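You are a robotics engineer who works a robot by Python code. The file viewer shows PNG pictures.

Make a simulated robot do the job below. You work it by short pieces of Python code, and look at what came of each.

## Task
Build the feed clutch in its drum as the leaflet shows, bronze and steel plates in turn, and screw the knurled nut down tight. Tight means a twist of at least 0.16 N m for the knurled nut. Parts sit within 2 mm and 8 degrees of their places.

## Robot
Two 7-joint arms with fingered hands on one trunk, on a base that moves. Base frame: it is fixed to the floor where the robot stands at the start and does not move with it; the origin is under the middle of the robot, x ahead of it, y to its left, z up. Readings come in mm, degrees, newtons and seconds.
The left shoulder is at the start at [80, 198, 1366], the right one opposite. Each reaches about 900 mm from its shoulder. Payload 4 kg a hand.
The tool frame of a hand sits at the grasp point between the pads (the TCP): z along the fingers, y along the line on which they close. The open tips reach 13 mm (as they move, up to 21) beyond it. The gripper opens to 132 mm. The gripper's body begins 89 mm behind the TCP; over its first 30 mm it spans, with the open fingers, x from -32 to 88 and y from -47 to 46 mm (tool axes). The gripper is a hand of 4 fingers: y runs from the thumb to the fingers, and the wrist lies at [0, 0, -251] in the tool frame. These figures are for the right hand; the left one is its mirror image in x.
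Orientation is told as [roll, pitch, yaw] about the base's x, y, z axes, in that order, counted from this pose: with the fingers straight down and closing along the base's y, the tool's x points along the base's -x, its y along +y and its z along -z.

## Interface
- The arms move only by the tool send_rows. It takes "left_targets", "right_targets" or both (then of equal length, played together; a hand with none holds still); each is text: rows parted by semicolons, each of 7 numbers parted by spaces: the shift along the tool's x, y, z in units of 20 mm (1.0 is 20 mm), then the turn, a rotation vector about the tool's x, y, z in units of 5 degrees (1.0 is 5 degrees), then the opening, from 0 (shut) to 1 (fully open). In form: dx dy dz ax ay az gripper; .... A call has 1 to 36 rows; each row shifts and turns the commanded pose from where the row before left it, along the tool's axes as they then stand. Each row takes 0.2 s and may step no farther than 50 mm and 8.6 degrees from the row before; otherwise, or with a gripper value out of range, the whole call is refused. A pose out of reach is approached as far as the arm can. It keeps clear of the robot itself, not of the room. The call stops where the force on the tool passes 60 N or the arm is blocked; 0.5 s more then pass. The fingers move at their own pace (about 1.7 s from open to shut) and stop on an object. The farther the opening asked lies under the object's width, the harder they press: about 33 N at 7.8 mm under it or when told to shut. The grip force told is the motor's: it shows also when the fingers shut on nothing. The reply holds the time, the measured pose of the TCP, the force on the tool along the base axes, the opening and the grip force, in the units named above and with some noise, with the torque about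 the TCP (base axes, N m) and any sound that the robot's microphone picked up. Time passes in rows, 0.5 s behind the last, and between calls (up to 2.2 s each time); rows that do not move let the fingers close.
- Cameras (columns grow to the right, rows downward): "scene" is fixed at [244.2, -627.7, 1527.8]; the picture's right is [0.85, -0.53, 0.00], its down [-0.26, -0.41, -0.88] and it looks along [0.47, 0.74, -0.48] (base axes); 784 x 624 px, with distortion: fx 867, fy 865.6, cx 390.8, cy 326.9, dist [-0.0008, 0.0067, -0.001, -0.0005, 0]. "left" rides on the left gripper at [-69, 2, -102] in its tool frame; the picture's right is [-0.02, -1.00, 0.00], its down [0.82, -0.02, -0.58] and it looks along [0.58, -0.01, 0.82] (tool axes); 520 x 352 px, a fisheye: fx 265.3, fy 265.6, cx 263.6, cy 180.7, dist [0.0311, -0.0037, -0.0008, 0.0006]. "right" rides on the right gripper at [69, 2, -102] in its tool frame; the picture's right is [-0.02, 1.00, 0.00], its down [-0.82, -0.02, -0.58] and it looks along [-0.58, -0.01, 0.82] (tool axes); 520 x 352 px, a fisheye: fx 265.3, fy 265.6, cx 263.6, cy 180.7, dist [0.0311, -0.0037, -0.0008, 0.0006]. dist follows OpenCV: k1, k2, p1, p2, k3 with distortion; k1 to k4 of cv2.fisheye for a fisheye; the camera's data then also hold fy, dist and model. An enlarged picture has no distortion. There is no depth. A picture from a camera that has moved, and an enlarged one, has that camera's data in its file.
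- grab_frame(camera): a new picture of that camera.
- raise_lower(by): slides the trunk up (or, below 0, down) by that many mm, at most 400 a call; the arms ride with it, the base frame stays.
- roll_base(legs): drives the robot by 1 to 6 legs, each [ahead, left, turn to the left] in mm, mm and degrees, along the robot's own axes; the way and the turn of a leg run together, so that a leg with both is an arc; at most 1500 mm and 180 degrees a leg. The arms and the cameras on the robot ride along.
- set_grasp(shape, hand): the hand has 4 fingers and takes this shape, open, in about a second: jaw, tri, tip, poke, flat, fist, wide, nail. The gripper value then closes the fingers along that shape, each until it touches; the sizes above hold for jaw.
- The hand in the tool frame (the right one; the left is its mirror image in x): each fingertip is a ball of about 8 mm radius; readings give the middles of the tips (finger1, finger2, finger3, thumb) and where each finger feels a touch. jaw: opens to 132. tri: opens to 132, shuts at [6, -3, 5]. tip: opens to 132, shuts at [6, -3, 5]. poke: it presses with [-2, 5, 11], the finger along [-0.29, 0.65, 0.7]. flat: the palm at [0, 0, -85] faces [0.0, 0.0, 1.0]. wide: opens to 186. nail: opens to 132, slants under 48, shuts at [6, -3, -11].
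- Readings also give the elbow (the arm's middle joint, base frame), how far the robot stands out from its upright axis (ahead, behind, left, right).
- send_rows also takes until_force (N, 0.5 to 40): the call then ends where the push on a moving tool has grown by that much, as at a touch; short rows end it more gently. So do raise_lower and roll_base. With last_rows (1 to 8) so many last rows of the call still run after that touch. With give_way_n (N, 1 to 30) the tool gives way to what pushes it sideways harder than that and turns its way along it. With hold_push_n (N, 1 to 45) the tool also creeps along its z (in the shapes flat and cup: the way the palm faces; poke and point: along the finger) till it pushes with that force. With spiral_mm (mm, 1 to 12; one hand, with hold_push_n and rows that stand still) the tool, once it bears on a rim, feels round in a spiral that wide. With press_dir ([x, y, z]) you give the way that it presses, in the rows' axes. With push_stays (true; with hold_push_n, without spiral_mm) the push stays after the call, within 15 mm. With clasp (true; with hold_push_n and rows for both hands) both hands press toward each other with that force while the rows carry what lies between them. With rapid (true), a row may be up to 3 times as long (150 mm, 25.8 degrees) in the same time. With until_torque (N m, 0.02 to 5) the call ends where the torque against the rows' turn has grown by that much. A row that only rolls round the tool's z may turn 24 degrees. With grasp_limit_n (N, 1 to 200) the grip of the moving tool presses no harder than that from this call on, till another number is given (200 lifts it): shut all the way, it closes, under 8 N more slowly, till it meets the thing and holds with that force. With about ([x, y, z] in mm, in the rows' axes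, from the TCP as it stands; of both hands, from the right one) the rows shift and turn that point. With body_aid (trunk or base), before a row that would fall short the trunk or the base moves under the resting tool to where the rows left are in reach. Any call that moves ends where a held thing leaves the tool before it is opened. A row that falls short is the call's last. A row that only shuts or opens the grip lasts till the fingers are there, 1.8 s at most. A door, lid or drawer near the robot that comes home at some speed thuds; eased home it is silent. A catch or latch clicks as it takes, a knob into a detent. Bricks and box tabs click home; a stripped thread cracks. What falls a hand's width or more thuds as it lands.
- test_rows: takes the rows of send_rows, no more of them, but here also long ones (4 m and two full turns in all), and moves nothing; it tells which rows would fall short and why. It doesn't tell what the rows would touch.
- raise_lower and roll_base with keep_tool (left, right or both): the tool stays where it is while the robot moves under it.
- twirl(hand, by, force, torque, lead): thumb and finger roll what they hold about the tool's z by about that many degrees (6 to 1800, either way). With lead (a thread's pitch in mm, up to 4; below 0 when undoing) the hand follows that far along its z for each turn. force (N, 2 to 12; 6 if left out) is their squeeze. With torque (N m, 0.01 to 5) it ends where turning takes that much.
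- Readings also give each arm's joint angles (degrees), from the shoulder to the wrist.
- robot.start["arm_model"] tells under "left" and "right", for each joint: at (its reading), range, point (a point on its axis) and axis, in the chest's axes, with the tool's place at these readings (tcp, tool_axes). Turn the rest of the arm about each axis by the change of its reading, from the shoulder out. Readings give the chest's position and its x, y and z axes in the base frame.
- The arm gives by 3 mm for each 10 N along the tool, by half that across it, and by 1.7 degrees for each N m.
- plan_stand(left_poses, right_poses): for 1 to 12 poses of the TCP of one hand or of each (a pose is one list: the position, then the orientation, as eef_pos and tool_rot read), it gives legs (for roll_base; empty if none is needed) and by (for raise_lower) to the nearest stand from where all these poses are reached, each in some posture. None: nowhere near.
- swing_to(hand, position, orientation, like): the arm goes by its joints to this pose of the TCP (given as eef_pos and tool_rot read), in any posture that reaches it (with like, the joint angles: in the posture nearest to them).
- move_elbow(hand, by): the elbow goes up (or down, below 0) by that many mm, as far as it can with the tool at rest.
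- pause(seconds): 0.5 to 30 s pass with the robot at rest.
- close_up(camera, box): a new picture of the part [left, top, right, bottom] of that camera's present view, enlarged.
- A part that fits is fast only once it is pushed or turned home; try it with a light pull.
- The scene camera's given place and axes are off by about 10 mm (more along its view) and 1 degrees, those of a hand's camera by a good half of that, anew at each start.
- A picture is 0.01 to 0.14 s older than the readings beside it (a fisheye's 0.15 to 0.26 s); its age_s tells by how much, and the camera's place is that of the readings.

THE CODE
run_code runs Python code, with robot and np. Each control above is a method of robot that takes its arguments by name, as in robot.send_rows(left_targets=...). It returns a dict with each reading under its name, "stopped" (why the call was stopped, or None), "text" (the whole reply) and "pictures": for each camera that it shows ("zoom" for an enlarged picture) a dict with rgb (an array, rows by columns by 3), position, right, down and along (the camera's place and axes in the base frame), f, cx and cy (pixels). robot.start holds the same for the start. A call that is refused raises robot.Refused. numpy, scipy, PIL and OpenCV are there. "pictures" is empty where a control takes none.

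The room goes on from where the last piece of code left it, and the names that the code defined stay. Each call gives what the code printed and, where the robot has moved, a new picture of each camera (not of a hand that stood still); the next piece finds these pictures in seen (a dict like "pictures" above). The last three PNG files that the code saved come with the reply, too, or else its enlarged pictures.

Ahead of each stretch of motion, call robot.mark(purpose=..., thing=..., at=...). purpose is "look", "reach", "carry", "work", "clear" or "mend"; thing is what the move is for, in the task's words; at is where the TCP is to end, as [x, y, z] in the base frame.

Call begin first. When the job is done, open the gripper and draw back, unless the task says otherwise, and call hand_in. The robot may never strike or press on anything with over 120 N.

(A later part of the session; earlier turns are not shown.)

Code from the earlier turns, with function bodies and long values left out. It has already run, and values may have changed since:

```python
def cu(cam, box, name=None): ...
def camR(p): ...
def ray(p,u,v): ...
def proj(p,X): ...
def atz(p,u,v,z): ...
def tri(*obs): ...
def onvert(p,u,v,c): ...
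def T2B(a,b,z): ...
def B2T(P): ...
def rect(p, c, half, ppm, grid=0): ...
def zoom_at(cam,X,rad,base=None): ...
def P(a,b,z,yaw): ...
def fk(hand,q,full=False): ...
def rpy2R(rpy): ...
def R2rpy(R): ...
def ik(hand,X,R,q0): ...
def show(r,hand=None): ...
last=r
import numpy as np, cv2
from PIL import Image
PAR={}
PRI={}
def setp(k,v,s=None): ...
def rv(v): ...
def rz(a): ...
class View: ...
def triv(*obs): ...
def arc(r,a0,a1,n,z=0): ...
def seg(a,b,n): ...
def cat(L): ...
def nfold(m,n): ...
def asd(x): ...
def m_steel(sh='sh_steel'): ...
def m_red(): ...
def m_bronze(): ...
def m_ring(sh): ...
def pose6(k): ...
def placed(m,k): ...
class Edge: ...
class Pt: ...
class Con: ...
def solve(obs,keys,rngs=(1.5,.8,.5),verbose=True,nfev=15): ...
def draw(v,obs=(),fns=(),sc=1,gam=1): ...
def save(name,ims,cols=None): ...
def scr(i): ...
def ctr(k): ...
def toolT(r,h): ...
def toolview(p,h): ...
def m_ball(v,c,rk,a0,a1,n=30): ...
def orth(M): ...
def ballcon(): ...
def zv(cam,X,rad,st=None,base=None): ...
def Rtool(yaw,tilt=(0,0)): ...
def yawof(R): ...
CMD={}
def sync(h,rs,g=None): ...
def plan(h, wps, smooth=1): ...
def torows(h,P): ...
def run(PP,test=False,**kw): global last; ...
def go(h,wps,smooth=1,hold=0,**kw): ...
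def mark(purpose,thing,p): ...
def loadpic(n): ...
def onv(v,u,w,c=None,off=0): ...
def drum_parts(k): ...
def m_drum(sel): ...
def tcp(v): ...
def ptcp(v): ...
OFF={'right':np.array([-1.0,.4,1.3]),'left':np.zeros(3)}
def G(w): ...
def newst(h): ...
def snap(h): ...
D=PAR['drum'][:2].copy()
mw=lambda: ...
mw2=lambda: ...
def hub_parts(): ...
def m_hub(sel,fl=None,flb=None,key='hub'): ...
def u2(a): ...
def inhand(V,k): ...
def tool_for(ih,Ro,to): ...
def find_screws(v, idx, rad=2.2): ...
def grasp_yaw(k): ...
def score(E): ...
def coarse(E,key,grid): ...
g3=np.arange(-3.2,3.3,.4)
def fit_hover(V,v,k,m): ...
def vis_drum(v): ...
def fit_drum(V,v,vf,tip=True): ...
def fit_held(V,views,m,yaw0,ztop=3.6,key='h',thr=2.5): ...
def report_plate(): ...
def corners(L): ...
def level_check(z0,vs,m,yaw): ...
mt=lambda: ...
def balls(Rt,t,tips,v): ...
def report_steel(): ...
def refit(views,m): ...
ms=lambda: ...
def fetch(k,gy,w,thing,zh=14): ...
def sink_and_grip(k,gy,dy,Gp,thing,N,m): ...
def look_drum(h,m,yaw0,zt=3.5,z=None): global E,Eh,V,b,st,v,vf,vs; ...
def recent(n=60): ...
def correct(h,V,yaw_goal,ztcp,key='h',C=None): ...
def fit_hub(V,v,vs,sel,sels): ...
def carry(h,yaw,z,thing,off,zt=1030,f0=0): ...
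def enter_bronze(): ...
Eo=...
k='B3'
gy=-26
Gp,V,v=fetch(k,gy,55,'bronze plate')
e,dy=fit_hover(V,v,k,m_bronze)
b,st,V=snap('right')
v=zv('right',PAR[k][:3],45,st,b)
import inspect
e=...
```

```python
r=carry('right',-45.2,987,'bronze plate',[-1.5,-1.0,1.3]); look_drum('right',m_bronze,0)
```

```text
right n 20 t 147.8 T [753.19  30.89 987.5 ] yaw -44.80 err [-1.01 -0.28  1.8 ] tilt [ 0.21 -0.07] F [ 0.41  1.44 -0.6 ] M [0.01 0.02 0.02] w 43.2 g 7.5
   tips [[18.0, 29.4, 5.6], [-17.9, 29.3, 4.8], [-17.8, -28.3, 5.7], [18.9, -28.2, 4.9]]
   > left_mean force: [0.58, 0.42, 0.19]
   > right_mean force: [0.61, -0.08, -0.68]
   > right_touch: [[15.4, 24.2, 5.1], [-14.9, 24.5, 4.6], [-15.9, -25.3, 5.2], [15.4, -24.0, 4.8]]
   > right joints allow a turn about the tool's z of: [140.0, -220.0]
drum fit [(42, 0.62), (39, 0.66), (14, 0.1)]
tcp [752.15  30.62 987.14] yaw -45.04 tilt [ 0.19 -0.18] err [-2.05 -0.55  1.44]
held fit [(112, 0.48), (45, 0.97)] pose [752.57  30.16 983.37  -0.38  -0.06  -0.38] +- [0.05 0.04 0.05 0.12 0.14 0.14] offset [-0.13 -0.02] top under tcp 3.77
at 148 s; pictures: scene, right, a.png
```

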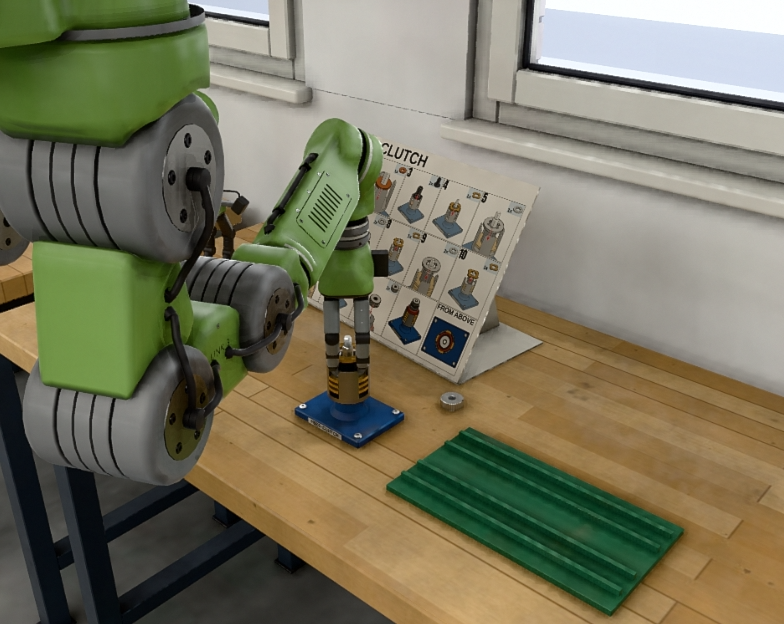

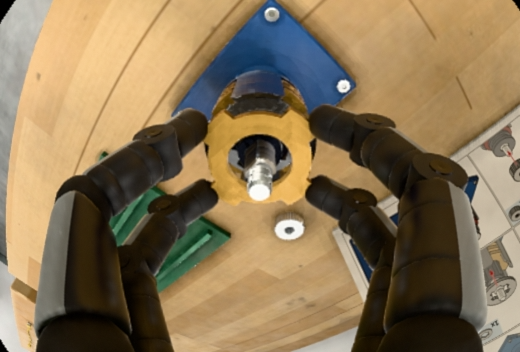

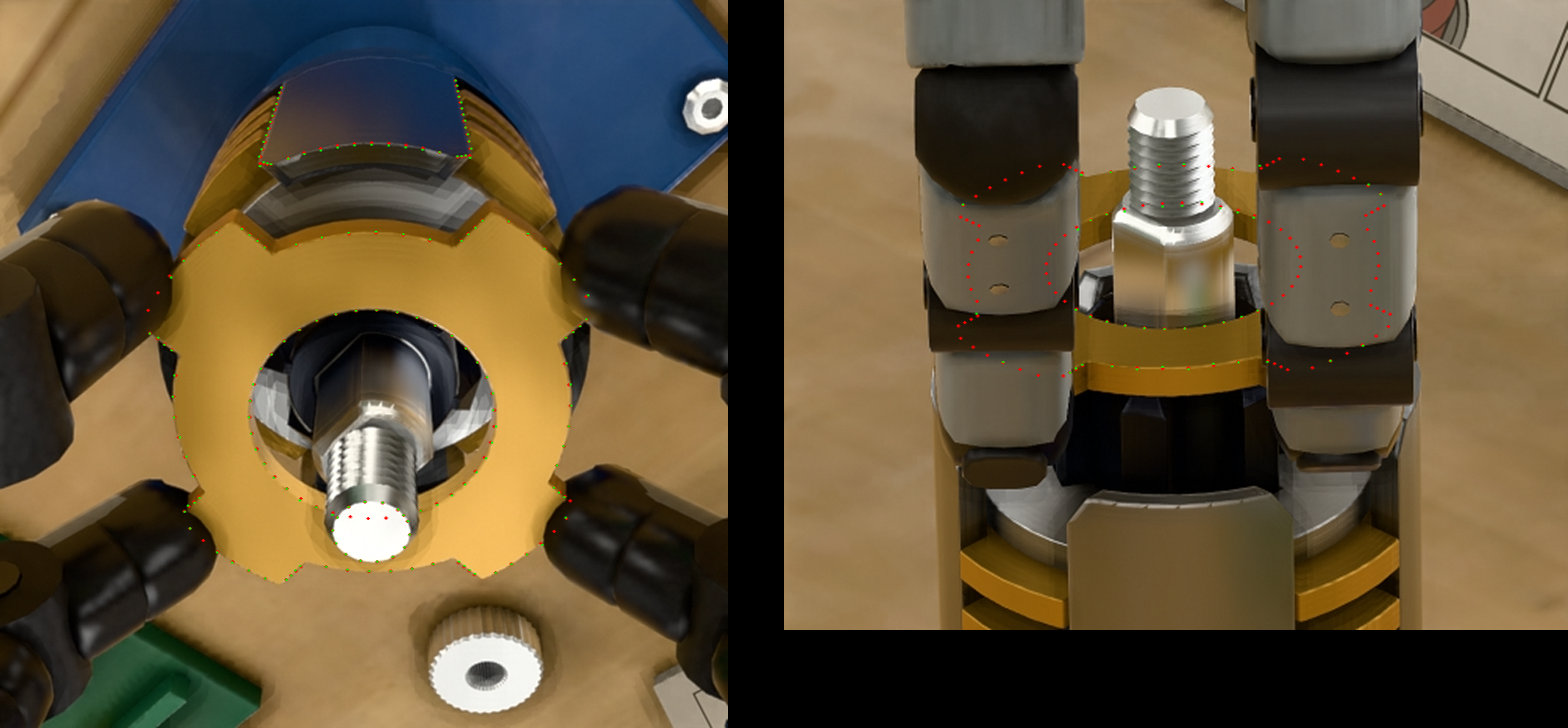

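```python
r=enter_bronze()
```

```text
right n 4 t 148.8 T [753.07  30.82 980.9 ] yaw -44.80 err [-1.01 -0.45  2.04] tilt [ 0.21 -0.07] F [-0.87  0.25 -0.8 ] M [-0.   -0.01 -0.02] w 43.2 g 6.7
   tips [[18.0, 29.4, 5.6], [-17.9, 29.3, 4.8], [-17.8, -28.3, 5.7], [18.9, -28.2, 4.9]]
   > right_touch: [[15.2, 24.7, 5.6], [-15.5, 24.1, 5.0], [-15.1, -24.7, 5.1], [16.4, -23.9, 5.0]]
   > right joints allow a turn about the tool's z of: [140.0, -220.0]
drum fit [(42, 0.62), (38, 0.57), (14, 0.15)]
tcp [752.12  30.22 981.16] yaw -44.96 tilt [ 0.23 -0.15] err [-1.96 -1.05  2.3 ]
held fit [(112, 0.45), (42, 0.8)] pose [752.43  29.89 977.71  -0.32   0.05  -0.13] +- [0.05 0.04 0.05 0.12 0.16 0.13] offset [-0.27 -0.28] top under tcp 3.45
from hub [-0.02 -0.36]
right n 7 t 150.7 T [753.88  31.11 974.3 ] yaw -44.80 err [-0.21 -0.43  1.4 ] tilt [ 0.21 -0.07] F [ 0.62 -0.39 -0.4 ] M [ 0.01 -0.    0.  ] w 43.6 g 6.8
   tips [[18.0, 29.4, 5.6], [-17.9, 29.3, 4.8], [-17.8, -28.3, 5.7], [18.9, -28.2, 4.9]]
   > right_touch: [[14.6, 24.2, 5.1], [-14.8, 25.3, 5.5], [-14.7, -24.8, 5.2], [15.5, -24.0, 3.9]]
   > right joints allow a turn about the tool's z of: [150.0, -220.0]
drum fit [(42, 0.44), (25, 0.43), (13, 0.09)]
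tcp [751.89  30.1  974.63] yaw -44.95 tilt [ 0.25 -0.1 ] err [-2.2  -1.44  1.73]
held fit [(109, 0.45), (34, 0.76)] pose [752.49  30.03 971.22  -0.09   0.01   0.3 ] +- [0.05 0.04 0.06 0.12 0.18 0.14] offset [-0.21 -0.14] top under tcp 3.42
from hub [ 0.04 -0.22]
at 151 s; pictures: scene, right, a.png
```

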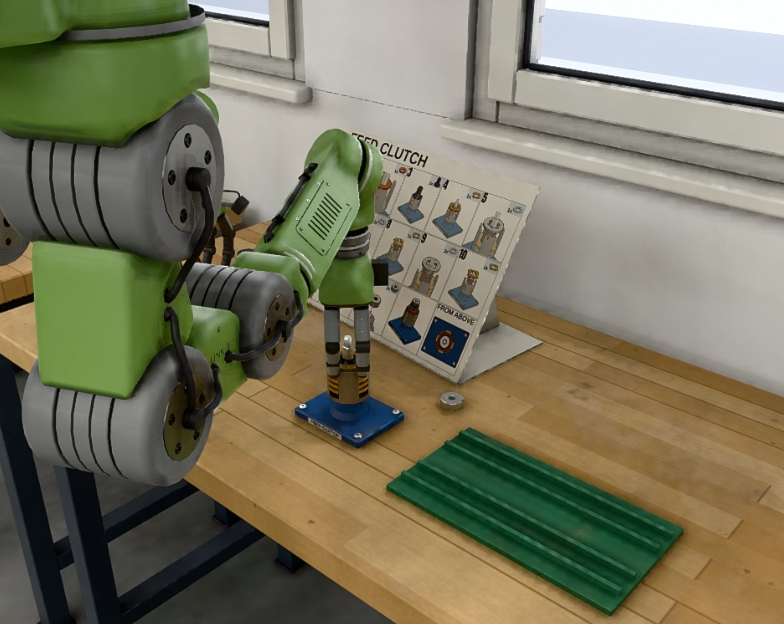

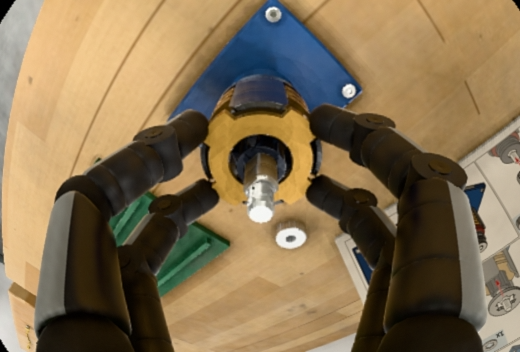

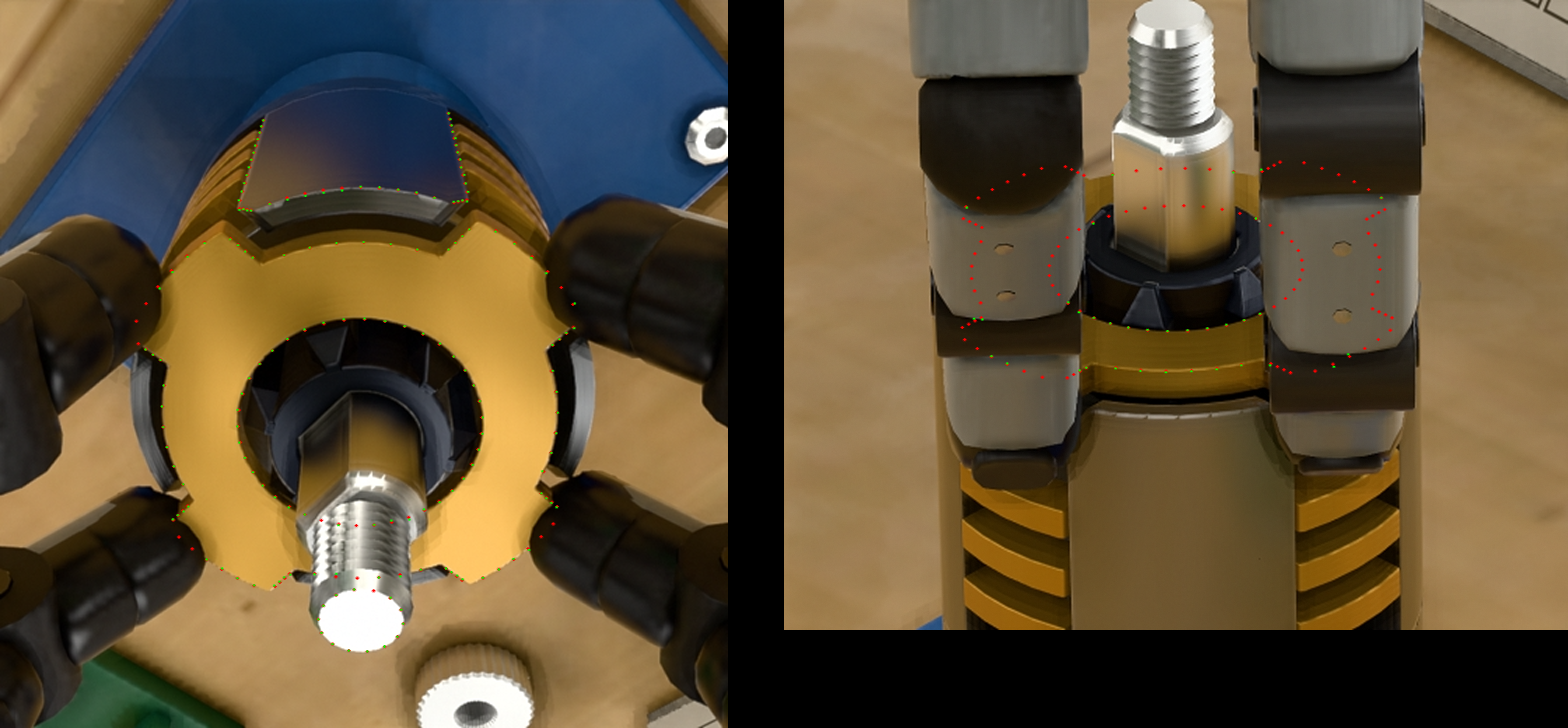

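```python
c=CMD['right']; mark('clear','bronze plate',c['p'])
r=run({'right':[(c['p'],c['R'],G(55))]})
b,st,V=snap('right'); v=zv('right',np.r_[D,962],42,st,b); vf=zv('right',np.r_[D,905],75,st,b); vs=zv('scene',np.r_[D,960],45)
E=fit_drum(V,v,vf)
e=level_check(961.9,vs,mt,-.2)
save('a.png',[draw(v,E,sc=1.4),draw(vs,[e])])
```

```text
right n 1 t 151.9 T [753.75  31.04 974.5 ] yaw -44.80 err [-0.34 -0.5   1.6 ] tilt [ 0.21 -0.07] F [-0.62  0.39  0.4 ] M [-0.03 -0.01  0.03] w 54.1 g 0.0
   tips [[17.6, 35.2, 6.4], [-17.7, 34.6, 4.7], [-18.3, -35.1, 4.5], [19.1, -34.9, 5.0]]
   > left_mean force: [-0.25, 0.01, 0.06]
   > right_mean force: [0.1, -0.05, -0.4]
   > right joints allow a turn about the tool's z of: [150.0, -220.0]
drum fit [(42, 0.43), (29, 0.46), (14, 0.14)]
tcp [751.79  30.09 974.91] yaw -44.94 tilt [ 0.26 -0.11] err [-2.3  -1.45  2.01]
top plate [752.74  30.12 959.62  -0.2   -1.45   1.74] 8
at 152 s; pictures: scene, right, a.png
```

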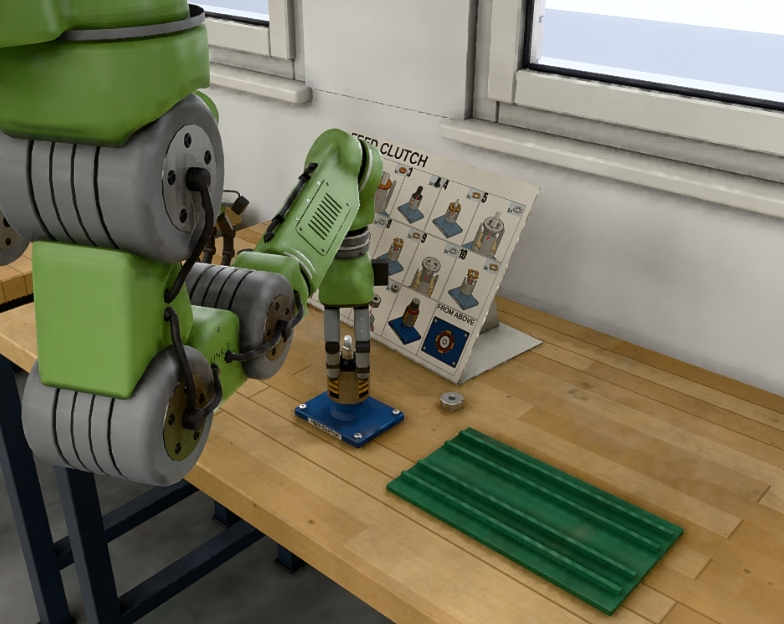

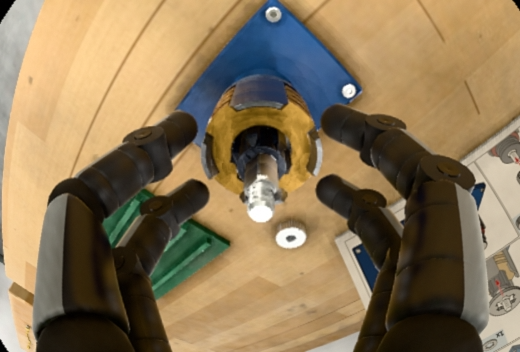

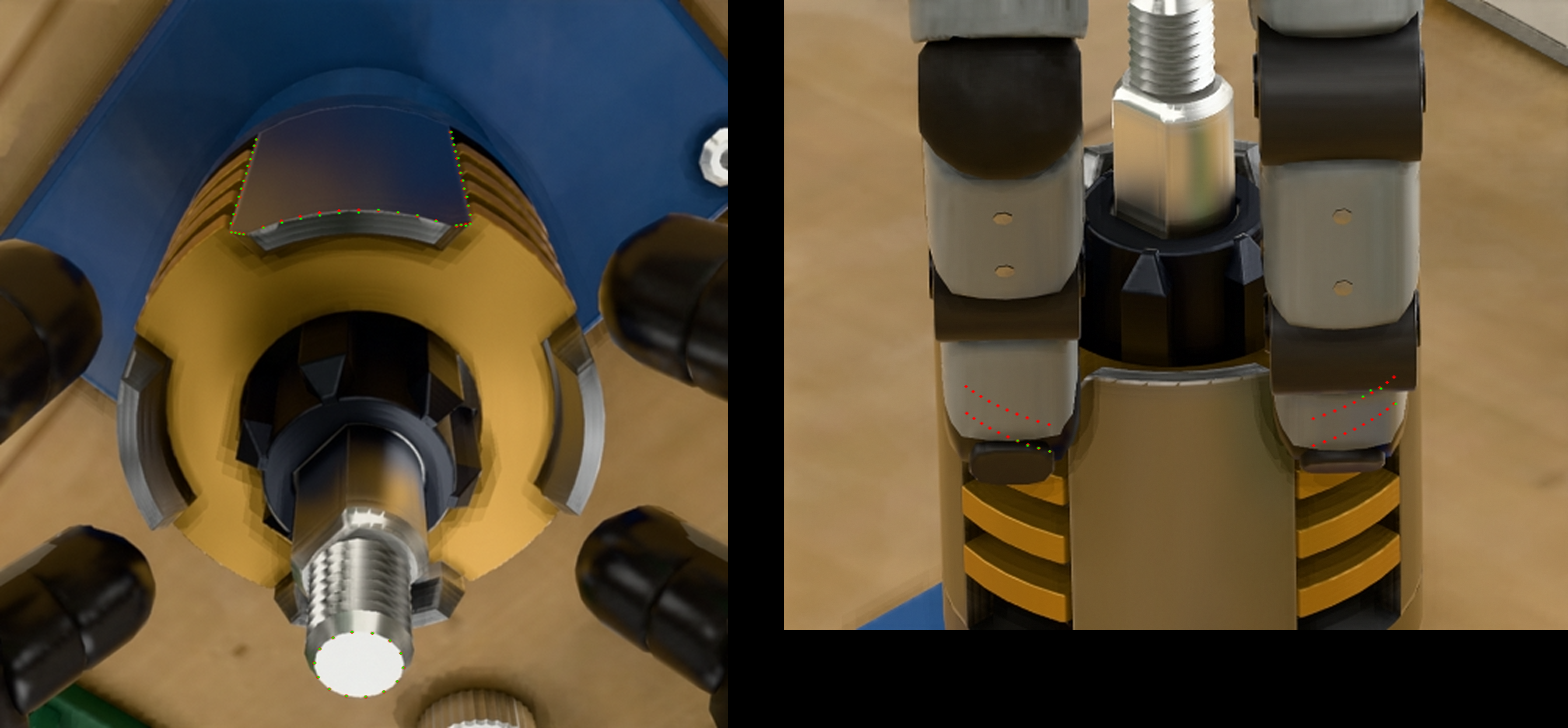

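```python
setp('q',[D[0],D[1],961.9,-.2,0,0]); PRI['q']=(PAR['q'].copy(),np.array([.3,.3,5,1,3,3]))
e=Edge(v,placed(m_bronze,'q'),thr=2.5); coarse([e],'q',{2:np.arange(-3,3.1,.25)}); _=solve([e],['q'],rngs=(.6,.4),verbose=False); print(PAR['q'],len(e.idx))
im1=draw(v,[e],sc=1.4)
bl,stl,Vl=snap('left'); vl=zv('left',PAR['red'][:3],45,stl,bl)
el,dy=fit_hover(Vl,vl,'red',m_red); print(dy,PAR['red'])
save('a.png',[im1,draw(vl,[el],sc=1.4)]); Image.fromarray(bl['rgb']).save('b.png')
```

```text
[752.69  30.17 961.69   0.57   0.16  -0.4 ] 105
edges 125 median px 0.8701298438991742
tcp [850.62 460.36 939.88] yaw -69.07 tilt [-0.12  0.12] err [-0.38 -3.64 -0.12]
part in tool [ 3.15  0.97 49.38]
-0.2652190621386836 [850.3  463.75 890.5    5.91]
at 152 s; pictures: a.png, b.png
```

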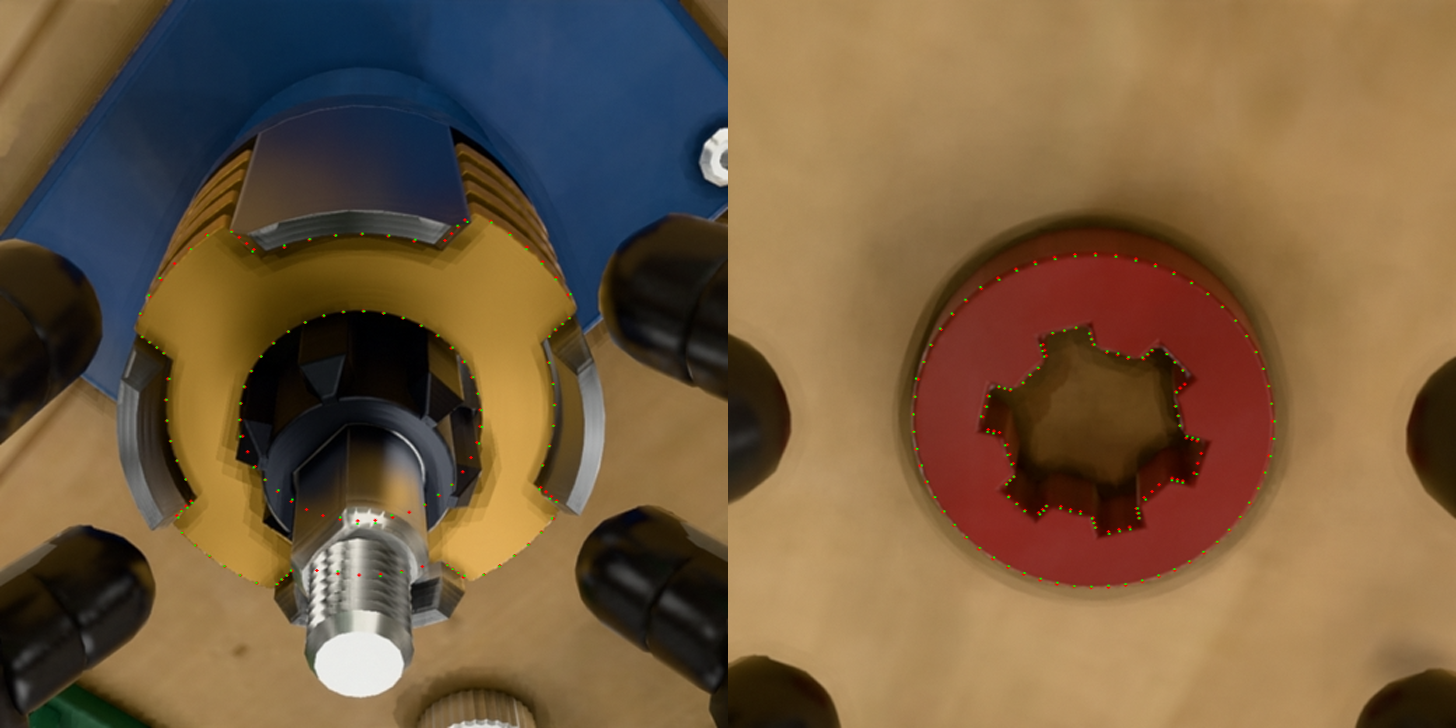

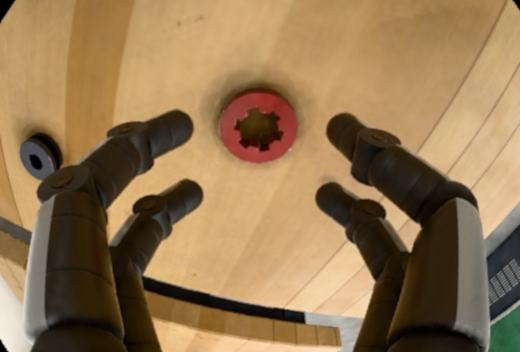

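```python
print(sh_red if 'sh_red' in globals() else None, PAR.get('sh_red'), PAR.get('sh_steel'), PRI['red'], [k for k in PAR if not k[1:].isdigit()])
bl,stl,Vl=snap('left'); vl=zv('left',PAR['red'][:3],32,stl,bl)
red0=PAR['red'].copy()
setp('red2',np.r_[red0[:2]+[0,2.5],red0[2:]],[5,5,.5,6])
e=Edge(vl,placed(m_red,'red2'),thr=2.5); coarse([e],'red2',{0:g3,1:g3}); coarse([e],'red2',{3:np.arange(-6,6.1,.5)})
_=solve([e],['red2'],rngs=(.7,.5,.35)); print(PAR['red2'],np.median(abs(e.res()))*e.sig,len(e.idx)); ptcp(Vl)
save('a.png',[draw(vl,[e],sc=2,gam=.7)])
```

```text
Traceback (most recent call last):
  File "code103", line 1, in <module>
    print(sh_red if 'sh_red' in globals() else None, PAR.get('sh_red'), PAR.get('sh_steel'), PRI['red'], [k for k in PAR if not k[1:].isdigit()])
                                                                                             ~~~^^^^^^^
KeyError: 'red'
at 152 s; pictures: none, as the robot has not moved
```

```python
print({k:np.round(PAR[k],2) for k in PAR if not k[1:].isdigit()}); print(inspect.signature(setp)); print(globals().get('sh_red'))
bl,stl,Vl=snap('left'); vl=zv('left',PAR['red'][:3],32,stl,bl)
red0=PAR['red'].copy()
setp('red2',np.r_[red0[:2]+[0,2.5],red0[2:]],[5,5,.5,6])
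e=Edge(vl,placed(m_red,'red2'),thr=2.5); coarse([e],'red2',{0:g3,1:g3}); coarse([e],'red2',{3:np.arange(-6,6.1,.5)})
_=solve([e],['red2'],rngs=(.7,.5,.35)); print(PAR['red2'],np.median(abs(e.res()))*e.sig,len(e.idx)); ptcp(Vl)
save('a.png',[draw(vl,[e],sc=2,gam=.7)])
```

```text
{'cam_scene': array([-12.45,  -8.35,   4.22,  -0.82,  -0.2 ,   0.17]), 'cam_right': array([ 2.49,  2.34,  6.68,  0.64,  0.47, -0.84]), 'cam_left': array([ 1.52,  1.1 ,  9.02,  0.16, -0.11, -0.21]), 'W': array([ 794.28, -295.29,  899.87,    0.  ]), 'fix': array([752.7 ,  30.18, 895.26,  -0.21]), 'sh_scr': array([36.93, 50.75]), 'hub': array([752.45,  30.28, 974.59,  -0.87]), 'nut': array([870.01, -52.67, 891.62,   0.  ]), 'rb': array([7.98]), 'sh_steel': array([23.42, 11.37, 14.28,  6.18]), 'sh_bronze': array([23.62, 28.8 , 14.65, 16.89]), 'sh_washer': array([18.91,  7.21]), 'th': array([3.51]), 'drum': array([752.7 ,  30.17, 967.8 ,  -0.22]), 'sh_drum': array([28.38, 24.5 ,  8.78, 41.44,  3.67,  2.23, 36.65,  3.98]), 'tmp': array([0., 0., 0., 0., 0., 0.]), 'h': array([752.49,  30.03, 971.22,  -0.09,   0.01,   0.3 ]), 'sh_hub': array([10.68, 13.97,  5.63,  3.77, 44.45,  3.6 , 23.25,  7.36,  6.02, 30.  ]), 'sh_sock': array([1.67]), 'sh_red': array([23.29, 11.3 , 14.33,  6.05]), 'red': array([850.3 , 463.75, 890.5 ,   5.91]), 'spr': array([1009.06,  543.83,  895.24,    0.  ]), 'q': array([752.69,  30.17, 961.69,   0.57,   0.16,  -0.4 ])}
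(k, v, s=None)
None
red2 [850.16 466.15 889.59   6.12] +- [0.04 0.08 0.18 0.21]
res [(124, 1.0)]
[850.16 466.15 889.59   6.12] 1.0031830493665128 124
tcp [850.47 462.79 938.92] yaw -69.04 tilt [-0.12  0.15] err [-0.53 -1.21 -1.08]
at 152 s; pictures: a.png
```

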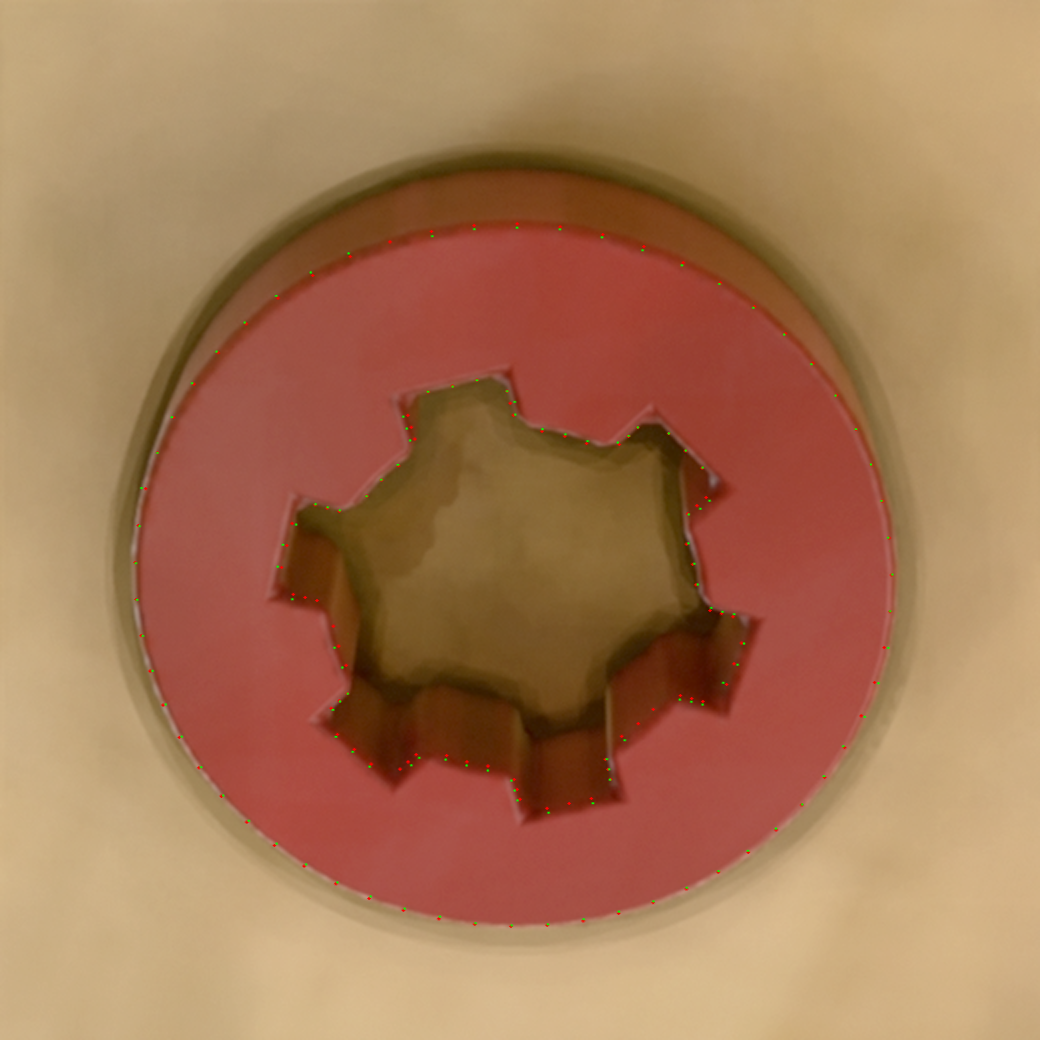

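```python
PAR['red']=np.array([850.3,466.1,890.5,6.1])
bl,stl,Vl=snap('left'); vl=zv('left',PAR['red'][:3],45,stl,bl); el,dy=fit_hover(Vl,vl,'red',m_red)
Gp=np.r_[PAR['red'][:2],894.3]
p=CMD['right']['p']
Pr=plan('right',[(np.r_[p[:2],1010],None,None,14),(np.r_[p[:2]+[-1,-8],1031],None,None,20),([738,-70,1037],-5,None,30),([715,-215,1035],75,None,30)])
Pl=plan('left',[(Gp+[0,0,6]-OFF['left'],-67.9-dy,None,5)])
n=max(len(Pr),len(Pl))+1; print(len(Pr),len(Pl))
Pl=[(CMD['left']['p'],CMD['left']['R'],CMD['left']['g'])]*(n-1-len(Pl)-1)+Pl+[Pl[-1]]*2; Pr=Pr+[Pr[-1]]*(n-len(Pr))
mark('reach','red splined ring',Gp+[0,0,6])
r=run({'right':Pr,'left':Pl})
bl,stl,Vl=snap('left'); vl=zv('left',PAR['red'][:3],45,stl,bl); el,dy=fit_hover(Vl,vl,'red',m_red); print(dy)
save('a.png',[draw(vl,[el],sc=1.4)])
```

```text
edges 126 median px 0.8800337629041575
tcp [850.65 462.64 939.88] yaw -69.06 tilt [-0.12  0.2 ] err [-0.35 -1.36 -0.12]
part in tool [ 3.16  0.95 49.39]
21 9
right n 22 t 156.6 T [ 716.03 -214.79 1039.1 ] yaw 75.30 err [1.03 0.21 4.1 ] tilt [ 0.19 -0.05] F [-0.14  0.25 -0.3 ] M [-0.01 -0.02 -0.02] w 53.9 g 0.1
   tips [[17.6, 35.2, 6.4], [-17.7, 34.6, 4.7], [-18.3, -35.1, 4.5], [19.5, -36.5, 6.1]]
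left n 22 t 156.6 T [849.75 467.38 898.9 ] yaw -68.10 err [-0.9  -0.07 -1.52] tilt [0.11 0.26] F [-0.1   0.03  0.1 ] M [-0.01 -0.02 -0.01] w 56.0 g 0.0
   tips [[-17.6, 36.4, 4.8], [17.2, 34.8, 5.7], [17.9, -36.1, 4.7], [-18.4, -36.0, 4.7]]
   > left joints allow a turn about the tool's z of: [210.0, -140.0]
   > right joints allow a turn about the tool's z of: [270.0, -70.0]
edges 129 median px 0.8186403919601548
tcp [850.44 465.13 900.71] yaw -68.08 tilt [0.09 0.42] err [-0.21 -2.33  0.29]
part in tool [ 0.89  0.19 10.22]
-0.44054478179246814
at 157 s; pictures: scene, right, left, a.png
```

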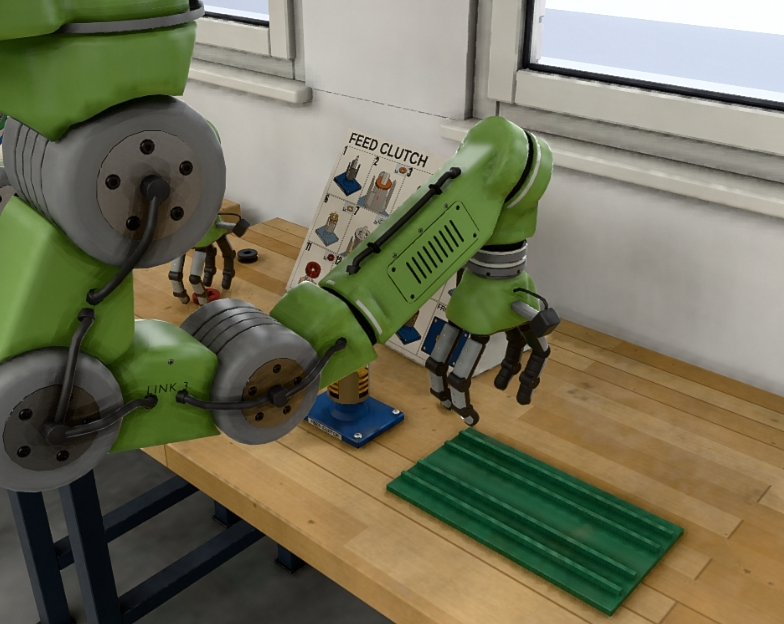

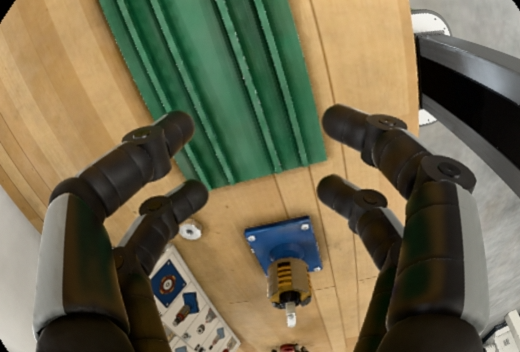

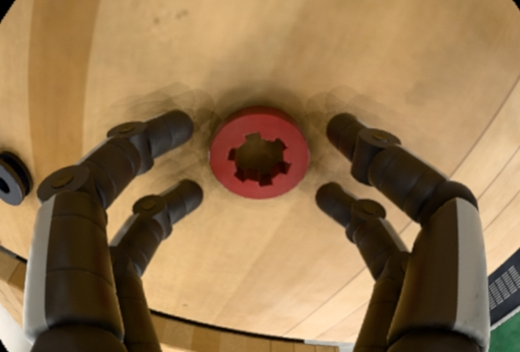

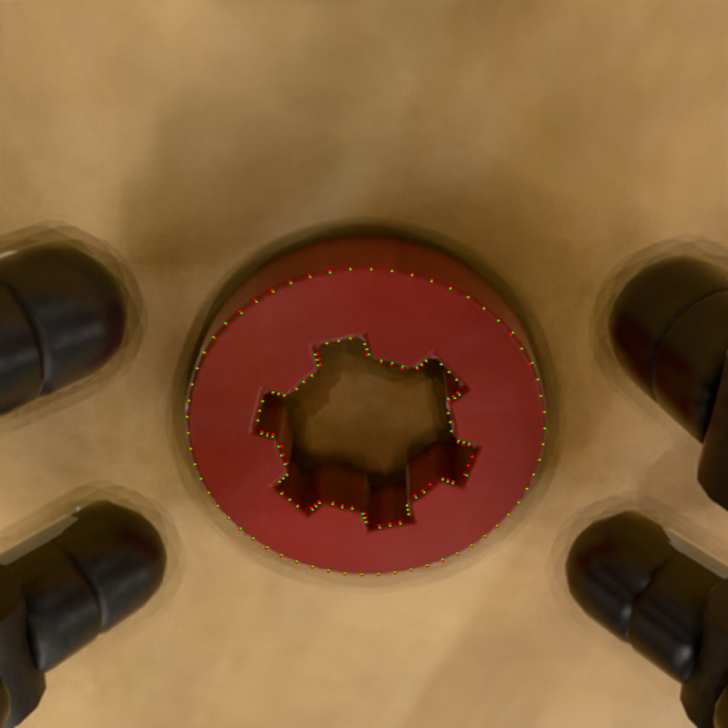

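```python
import glob,os
print(sorted(glob.glob('*.png')))
a=cu('scene',[285,225,365,305]); b_=cu('scene',[320,350,390,420]); c_=cu('right',[255,235,325,335])
ims=[Image.fromarray(x['rgb']) for x in (a,b_,c_)]
W=sum(i.width for i in ims); H=max(i.height for i in ims); o=Image.new('RGB',(W,H)); x=0
for i in ims: o.paste(i,(x,0)); x+=i.width
o.save('a.png')
```

```text
['a.png', 'b.png', 'c.png', 'leaf.png', 'leaf1.png', 'leaf2.png', 'leaf3.png']
at 157 s; pictures: none, as the robot has not moved
```

View a.png

```text
The path a.png is not an absolute path, it should start with `/`. Maybe you meant /a.png?
```

```python
o.save('a.png')
for n_ in ['leaf.png','leaf1.png','leaf2.png','leaf3.png']: print(n_,Image.open(n_).size)
Image.open('leaf.png').save('b.png'); Image.open('leaf3.png').save('c.png')
```

```text
leaf.png (784, 630)
leaf1.png (784, 630)
leaf2.png (784, 630)
leaf3.png (784, 630)
at 157 s; pictures: b.png, c.png
```

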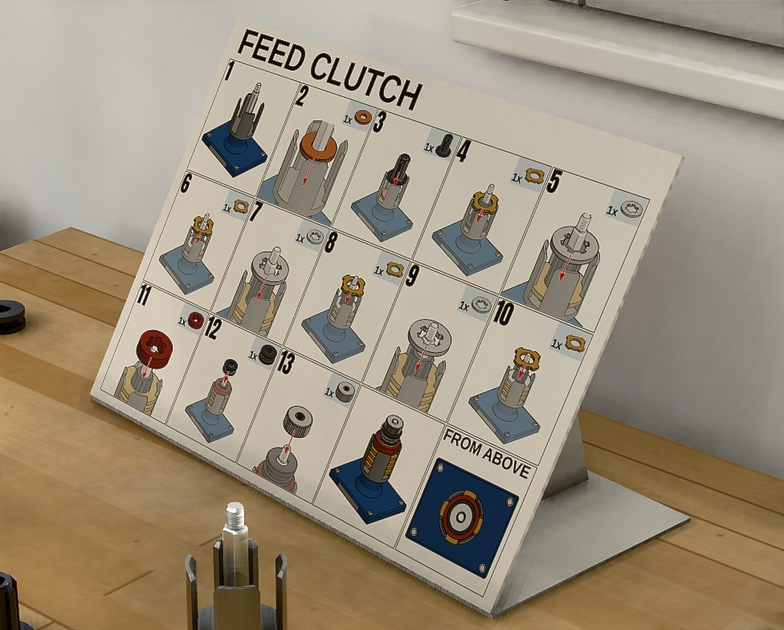

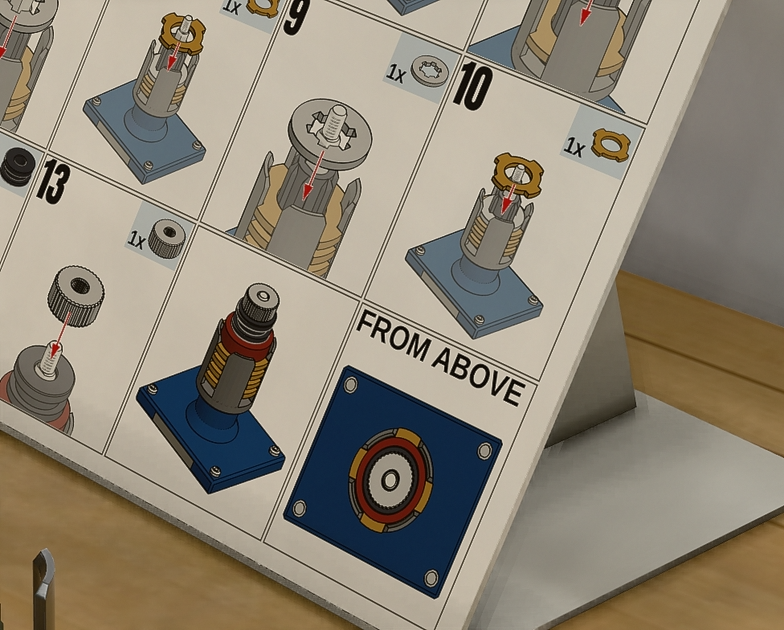

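```python
vl=zv('left',PAR['red'][:3],34,stl,bl)
im=draw(vl,[],sc=2,gam=.7)
im=im if isinstance(im,Image.Image) else Image.fromarray(im)
from PIL import ImageDraw
d=ImageDraw.Draw(im); a=np.radians(np.arange(0,360,6))
for z,col in ((890.5,'lime'),(880.4,'cyan'),(876,'yellow')):
    uv=vl.proj(np.c_[PAR['red'][0]+23.3*np.cos(a),PAR['red'][1]+23.3*np.sin(a),np.full(len(a),z)])*2
    for u_,v_ in uv: d.ellipse([u_-1,v_-1,u_+2,v_+2],fill=col)
im.save('d.png'); o.save('e.png')
```

```text
at 157 s; pictures: d.png
```

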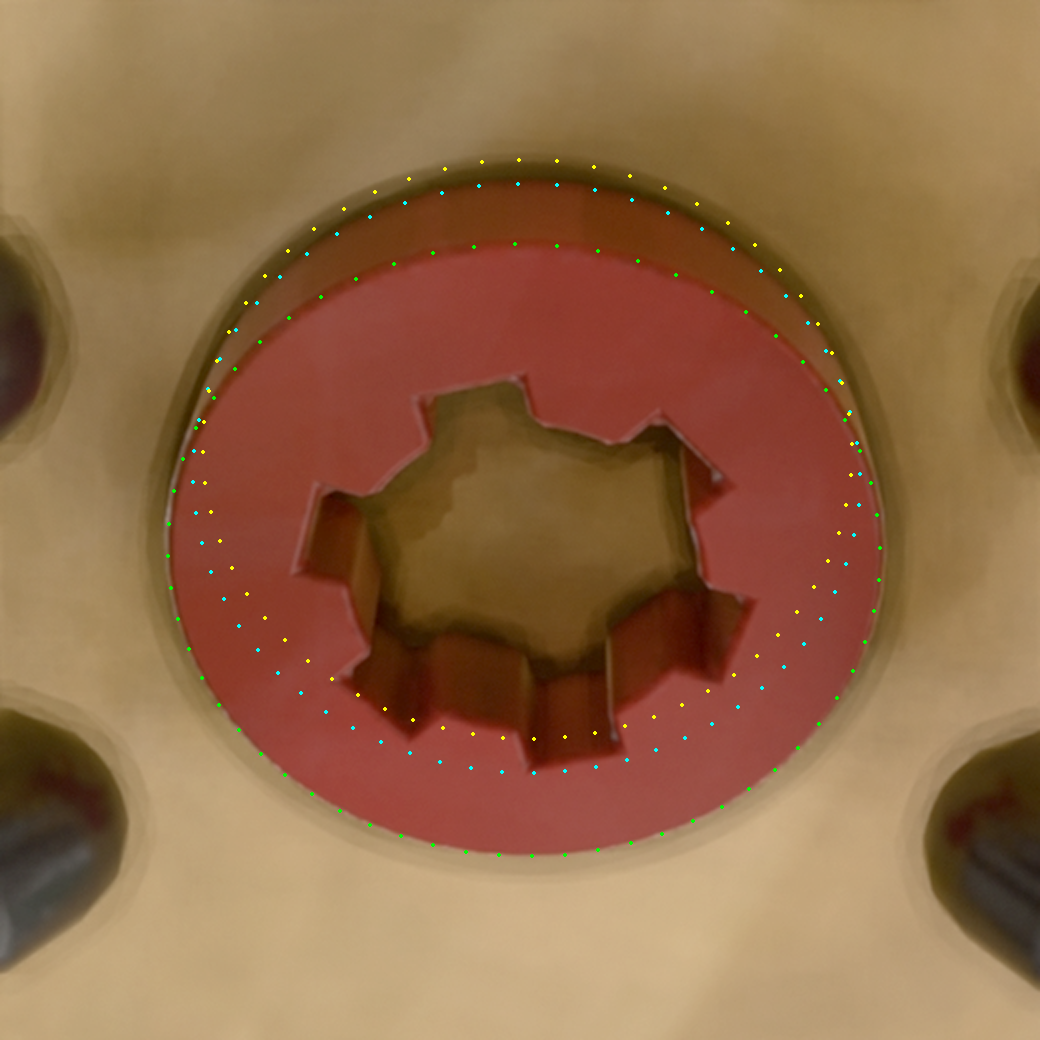

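```python
Gp=np.r_[PAR['red'][:2],893.8]; d=Gp-tcp(Vl)[1]; print(d)
mark('reach','red splined ring',Gp)
p=CMD['left']['p']+d*[.9,.9,1]
r=go('left',[(p+[0,0,2],None,None,3),(p,None,None,2)],smooth=0,until_force=3,hold=1)
bl,stl,Vl=snap('left'); vl=zv('left',PAR['red'][:3],45,stl,bl); el,dy=fit_hover(Vl,vl,'red',m_red); print(dy)
save('a.png',[draw(vl,[el],sc=1.4)])
```

```text
[-0.14  0.97 -6.91]
left n 4 t 158.1 T [851.6  467.68 894.  ] yaw -68.10 err [ 1.08 -0.65  0.49] tilt [0.07 0.35] F [0.7  0.63 0.1 ] M [0.01 0.01 0.  ] w 55.9 g 0.0
   tips [[-17.6, 36.4, 4.8], [18.0, 35.3, 4.8], [17.9, -36.1, 4.7], [-18.4, -36.0, 4.7]]
STOPPED: stopped in row 4 (left hand): the force on the tool changed by as much as was asked; the commanded pose now lies on the row's line, as far along as the tool got
   > left_touch: [-, -, [14.9, -37.1, 14.6], -]
   > left joints allow a turn about the tool's z of: [210.0, -140.0]
   > stopped in row 4 (left hand): the force on the tool changed by as much as was asked; the commanded pose now lies on the row's line, as far along as the tool got
edges 125 median px 0.7094081138801219
tcp [850.67 466.55 895.18] yaw -68.04 tilt [0.07 0.42] err [ 0.15 -1.78  1.67]
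part in tool [-0.31 -0.53  4.68]
-0.394973256577714
at 158 s; pictures: scene, left, a.png
```

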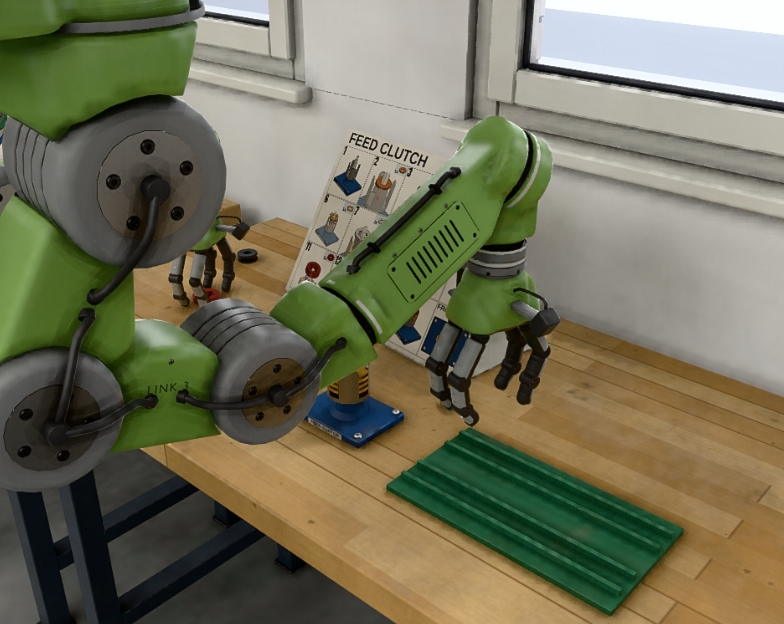

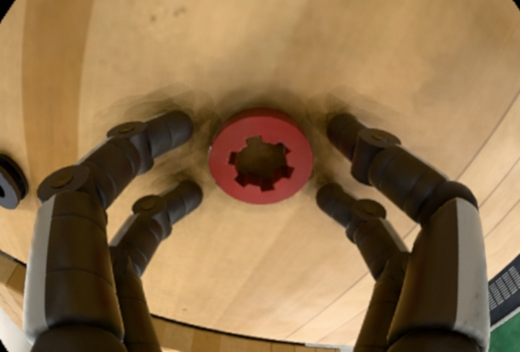

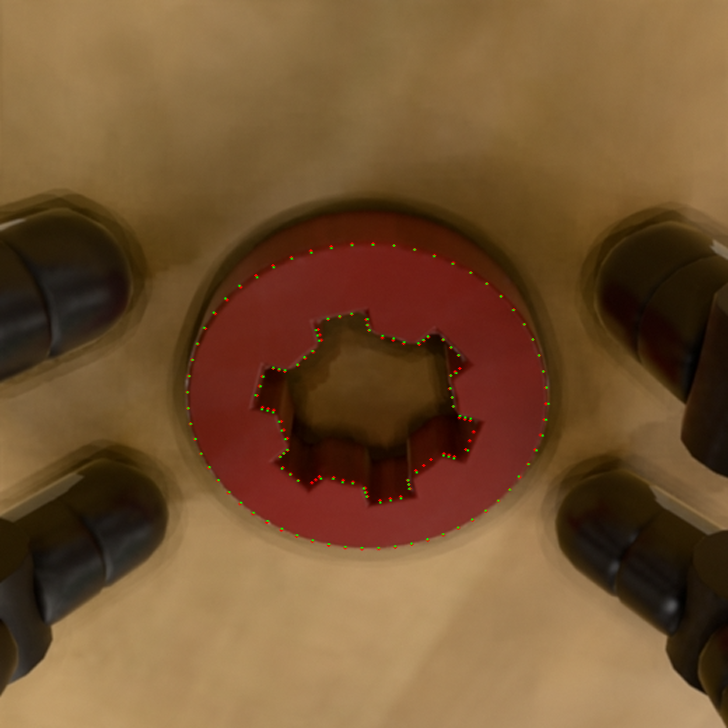

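```python
c=CMD['left']
r=run({'left':[(c['p'],c['R'],0)]},grasp_limit_n=8,hold_push_n=3)
bl,stl,Vl=snap('left'); vl=zv('left',PAR['red'][:3],45,stl,bl); el,dy=fit_hover(Vl,vl,'red',m_red); print(dy)
save('a.png',[draw(vl,[el],sc=1.4)])
```

```text
left n 1 t 160.2 T [851.12 467.82 893.7 ] yaw -68.20 err [ 0.6  -0.51  0.19] tilt [0.02 0.22] F [1.06 1.15 2.7 ] M [-0.06  0.04 -0.04] w 29.8 g 7.6
   tips [[-18.4, 23.4, 4.5], [18.3, 23.0, 5.3], [18.2, -20.7, 4.6], [-18.2, -22.3, 5.1]]
   > left_touch: [[-14.8, 20.4, 5.3], [14.3, 18.8, 4.2], [15.7, -16.8, 5.1], [-16.4, -19.0, 6.5]]
   > left joints allow a turn about the tool's z of: [210.0, -140.0]
edges 108 median px 0.9870569705137664
tcp [849.39 465.88 895.12] yaw -68.11 tilt [-0.05  0.3 ] err [-1.13 -2.46  1.61]
part in tool [-0.16  0.92  4.62]
-0.4652749256518973
at 160 s; pictures: scene, left, a.png
```

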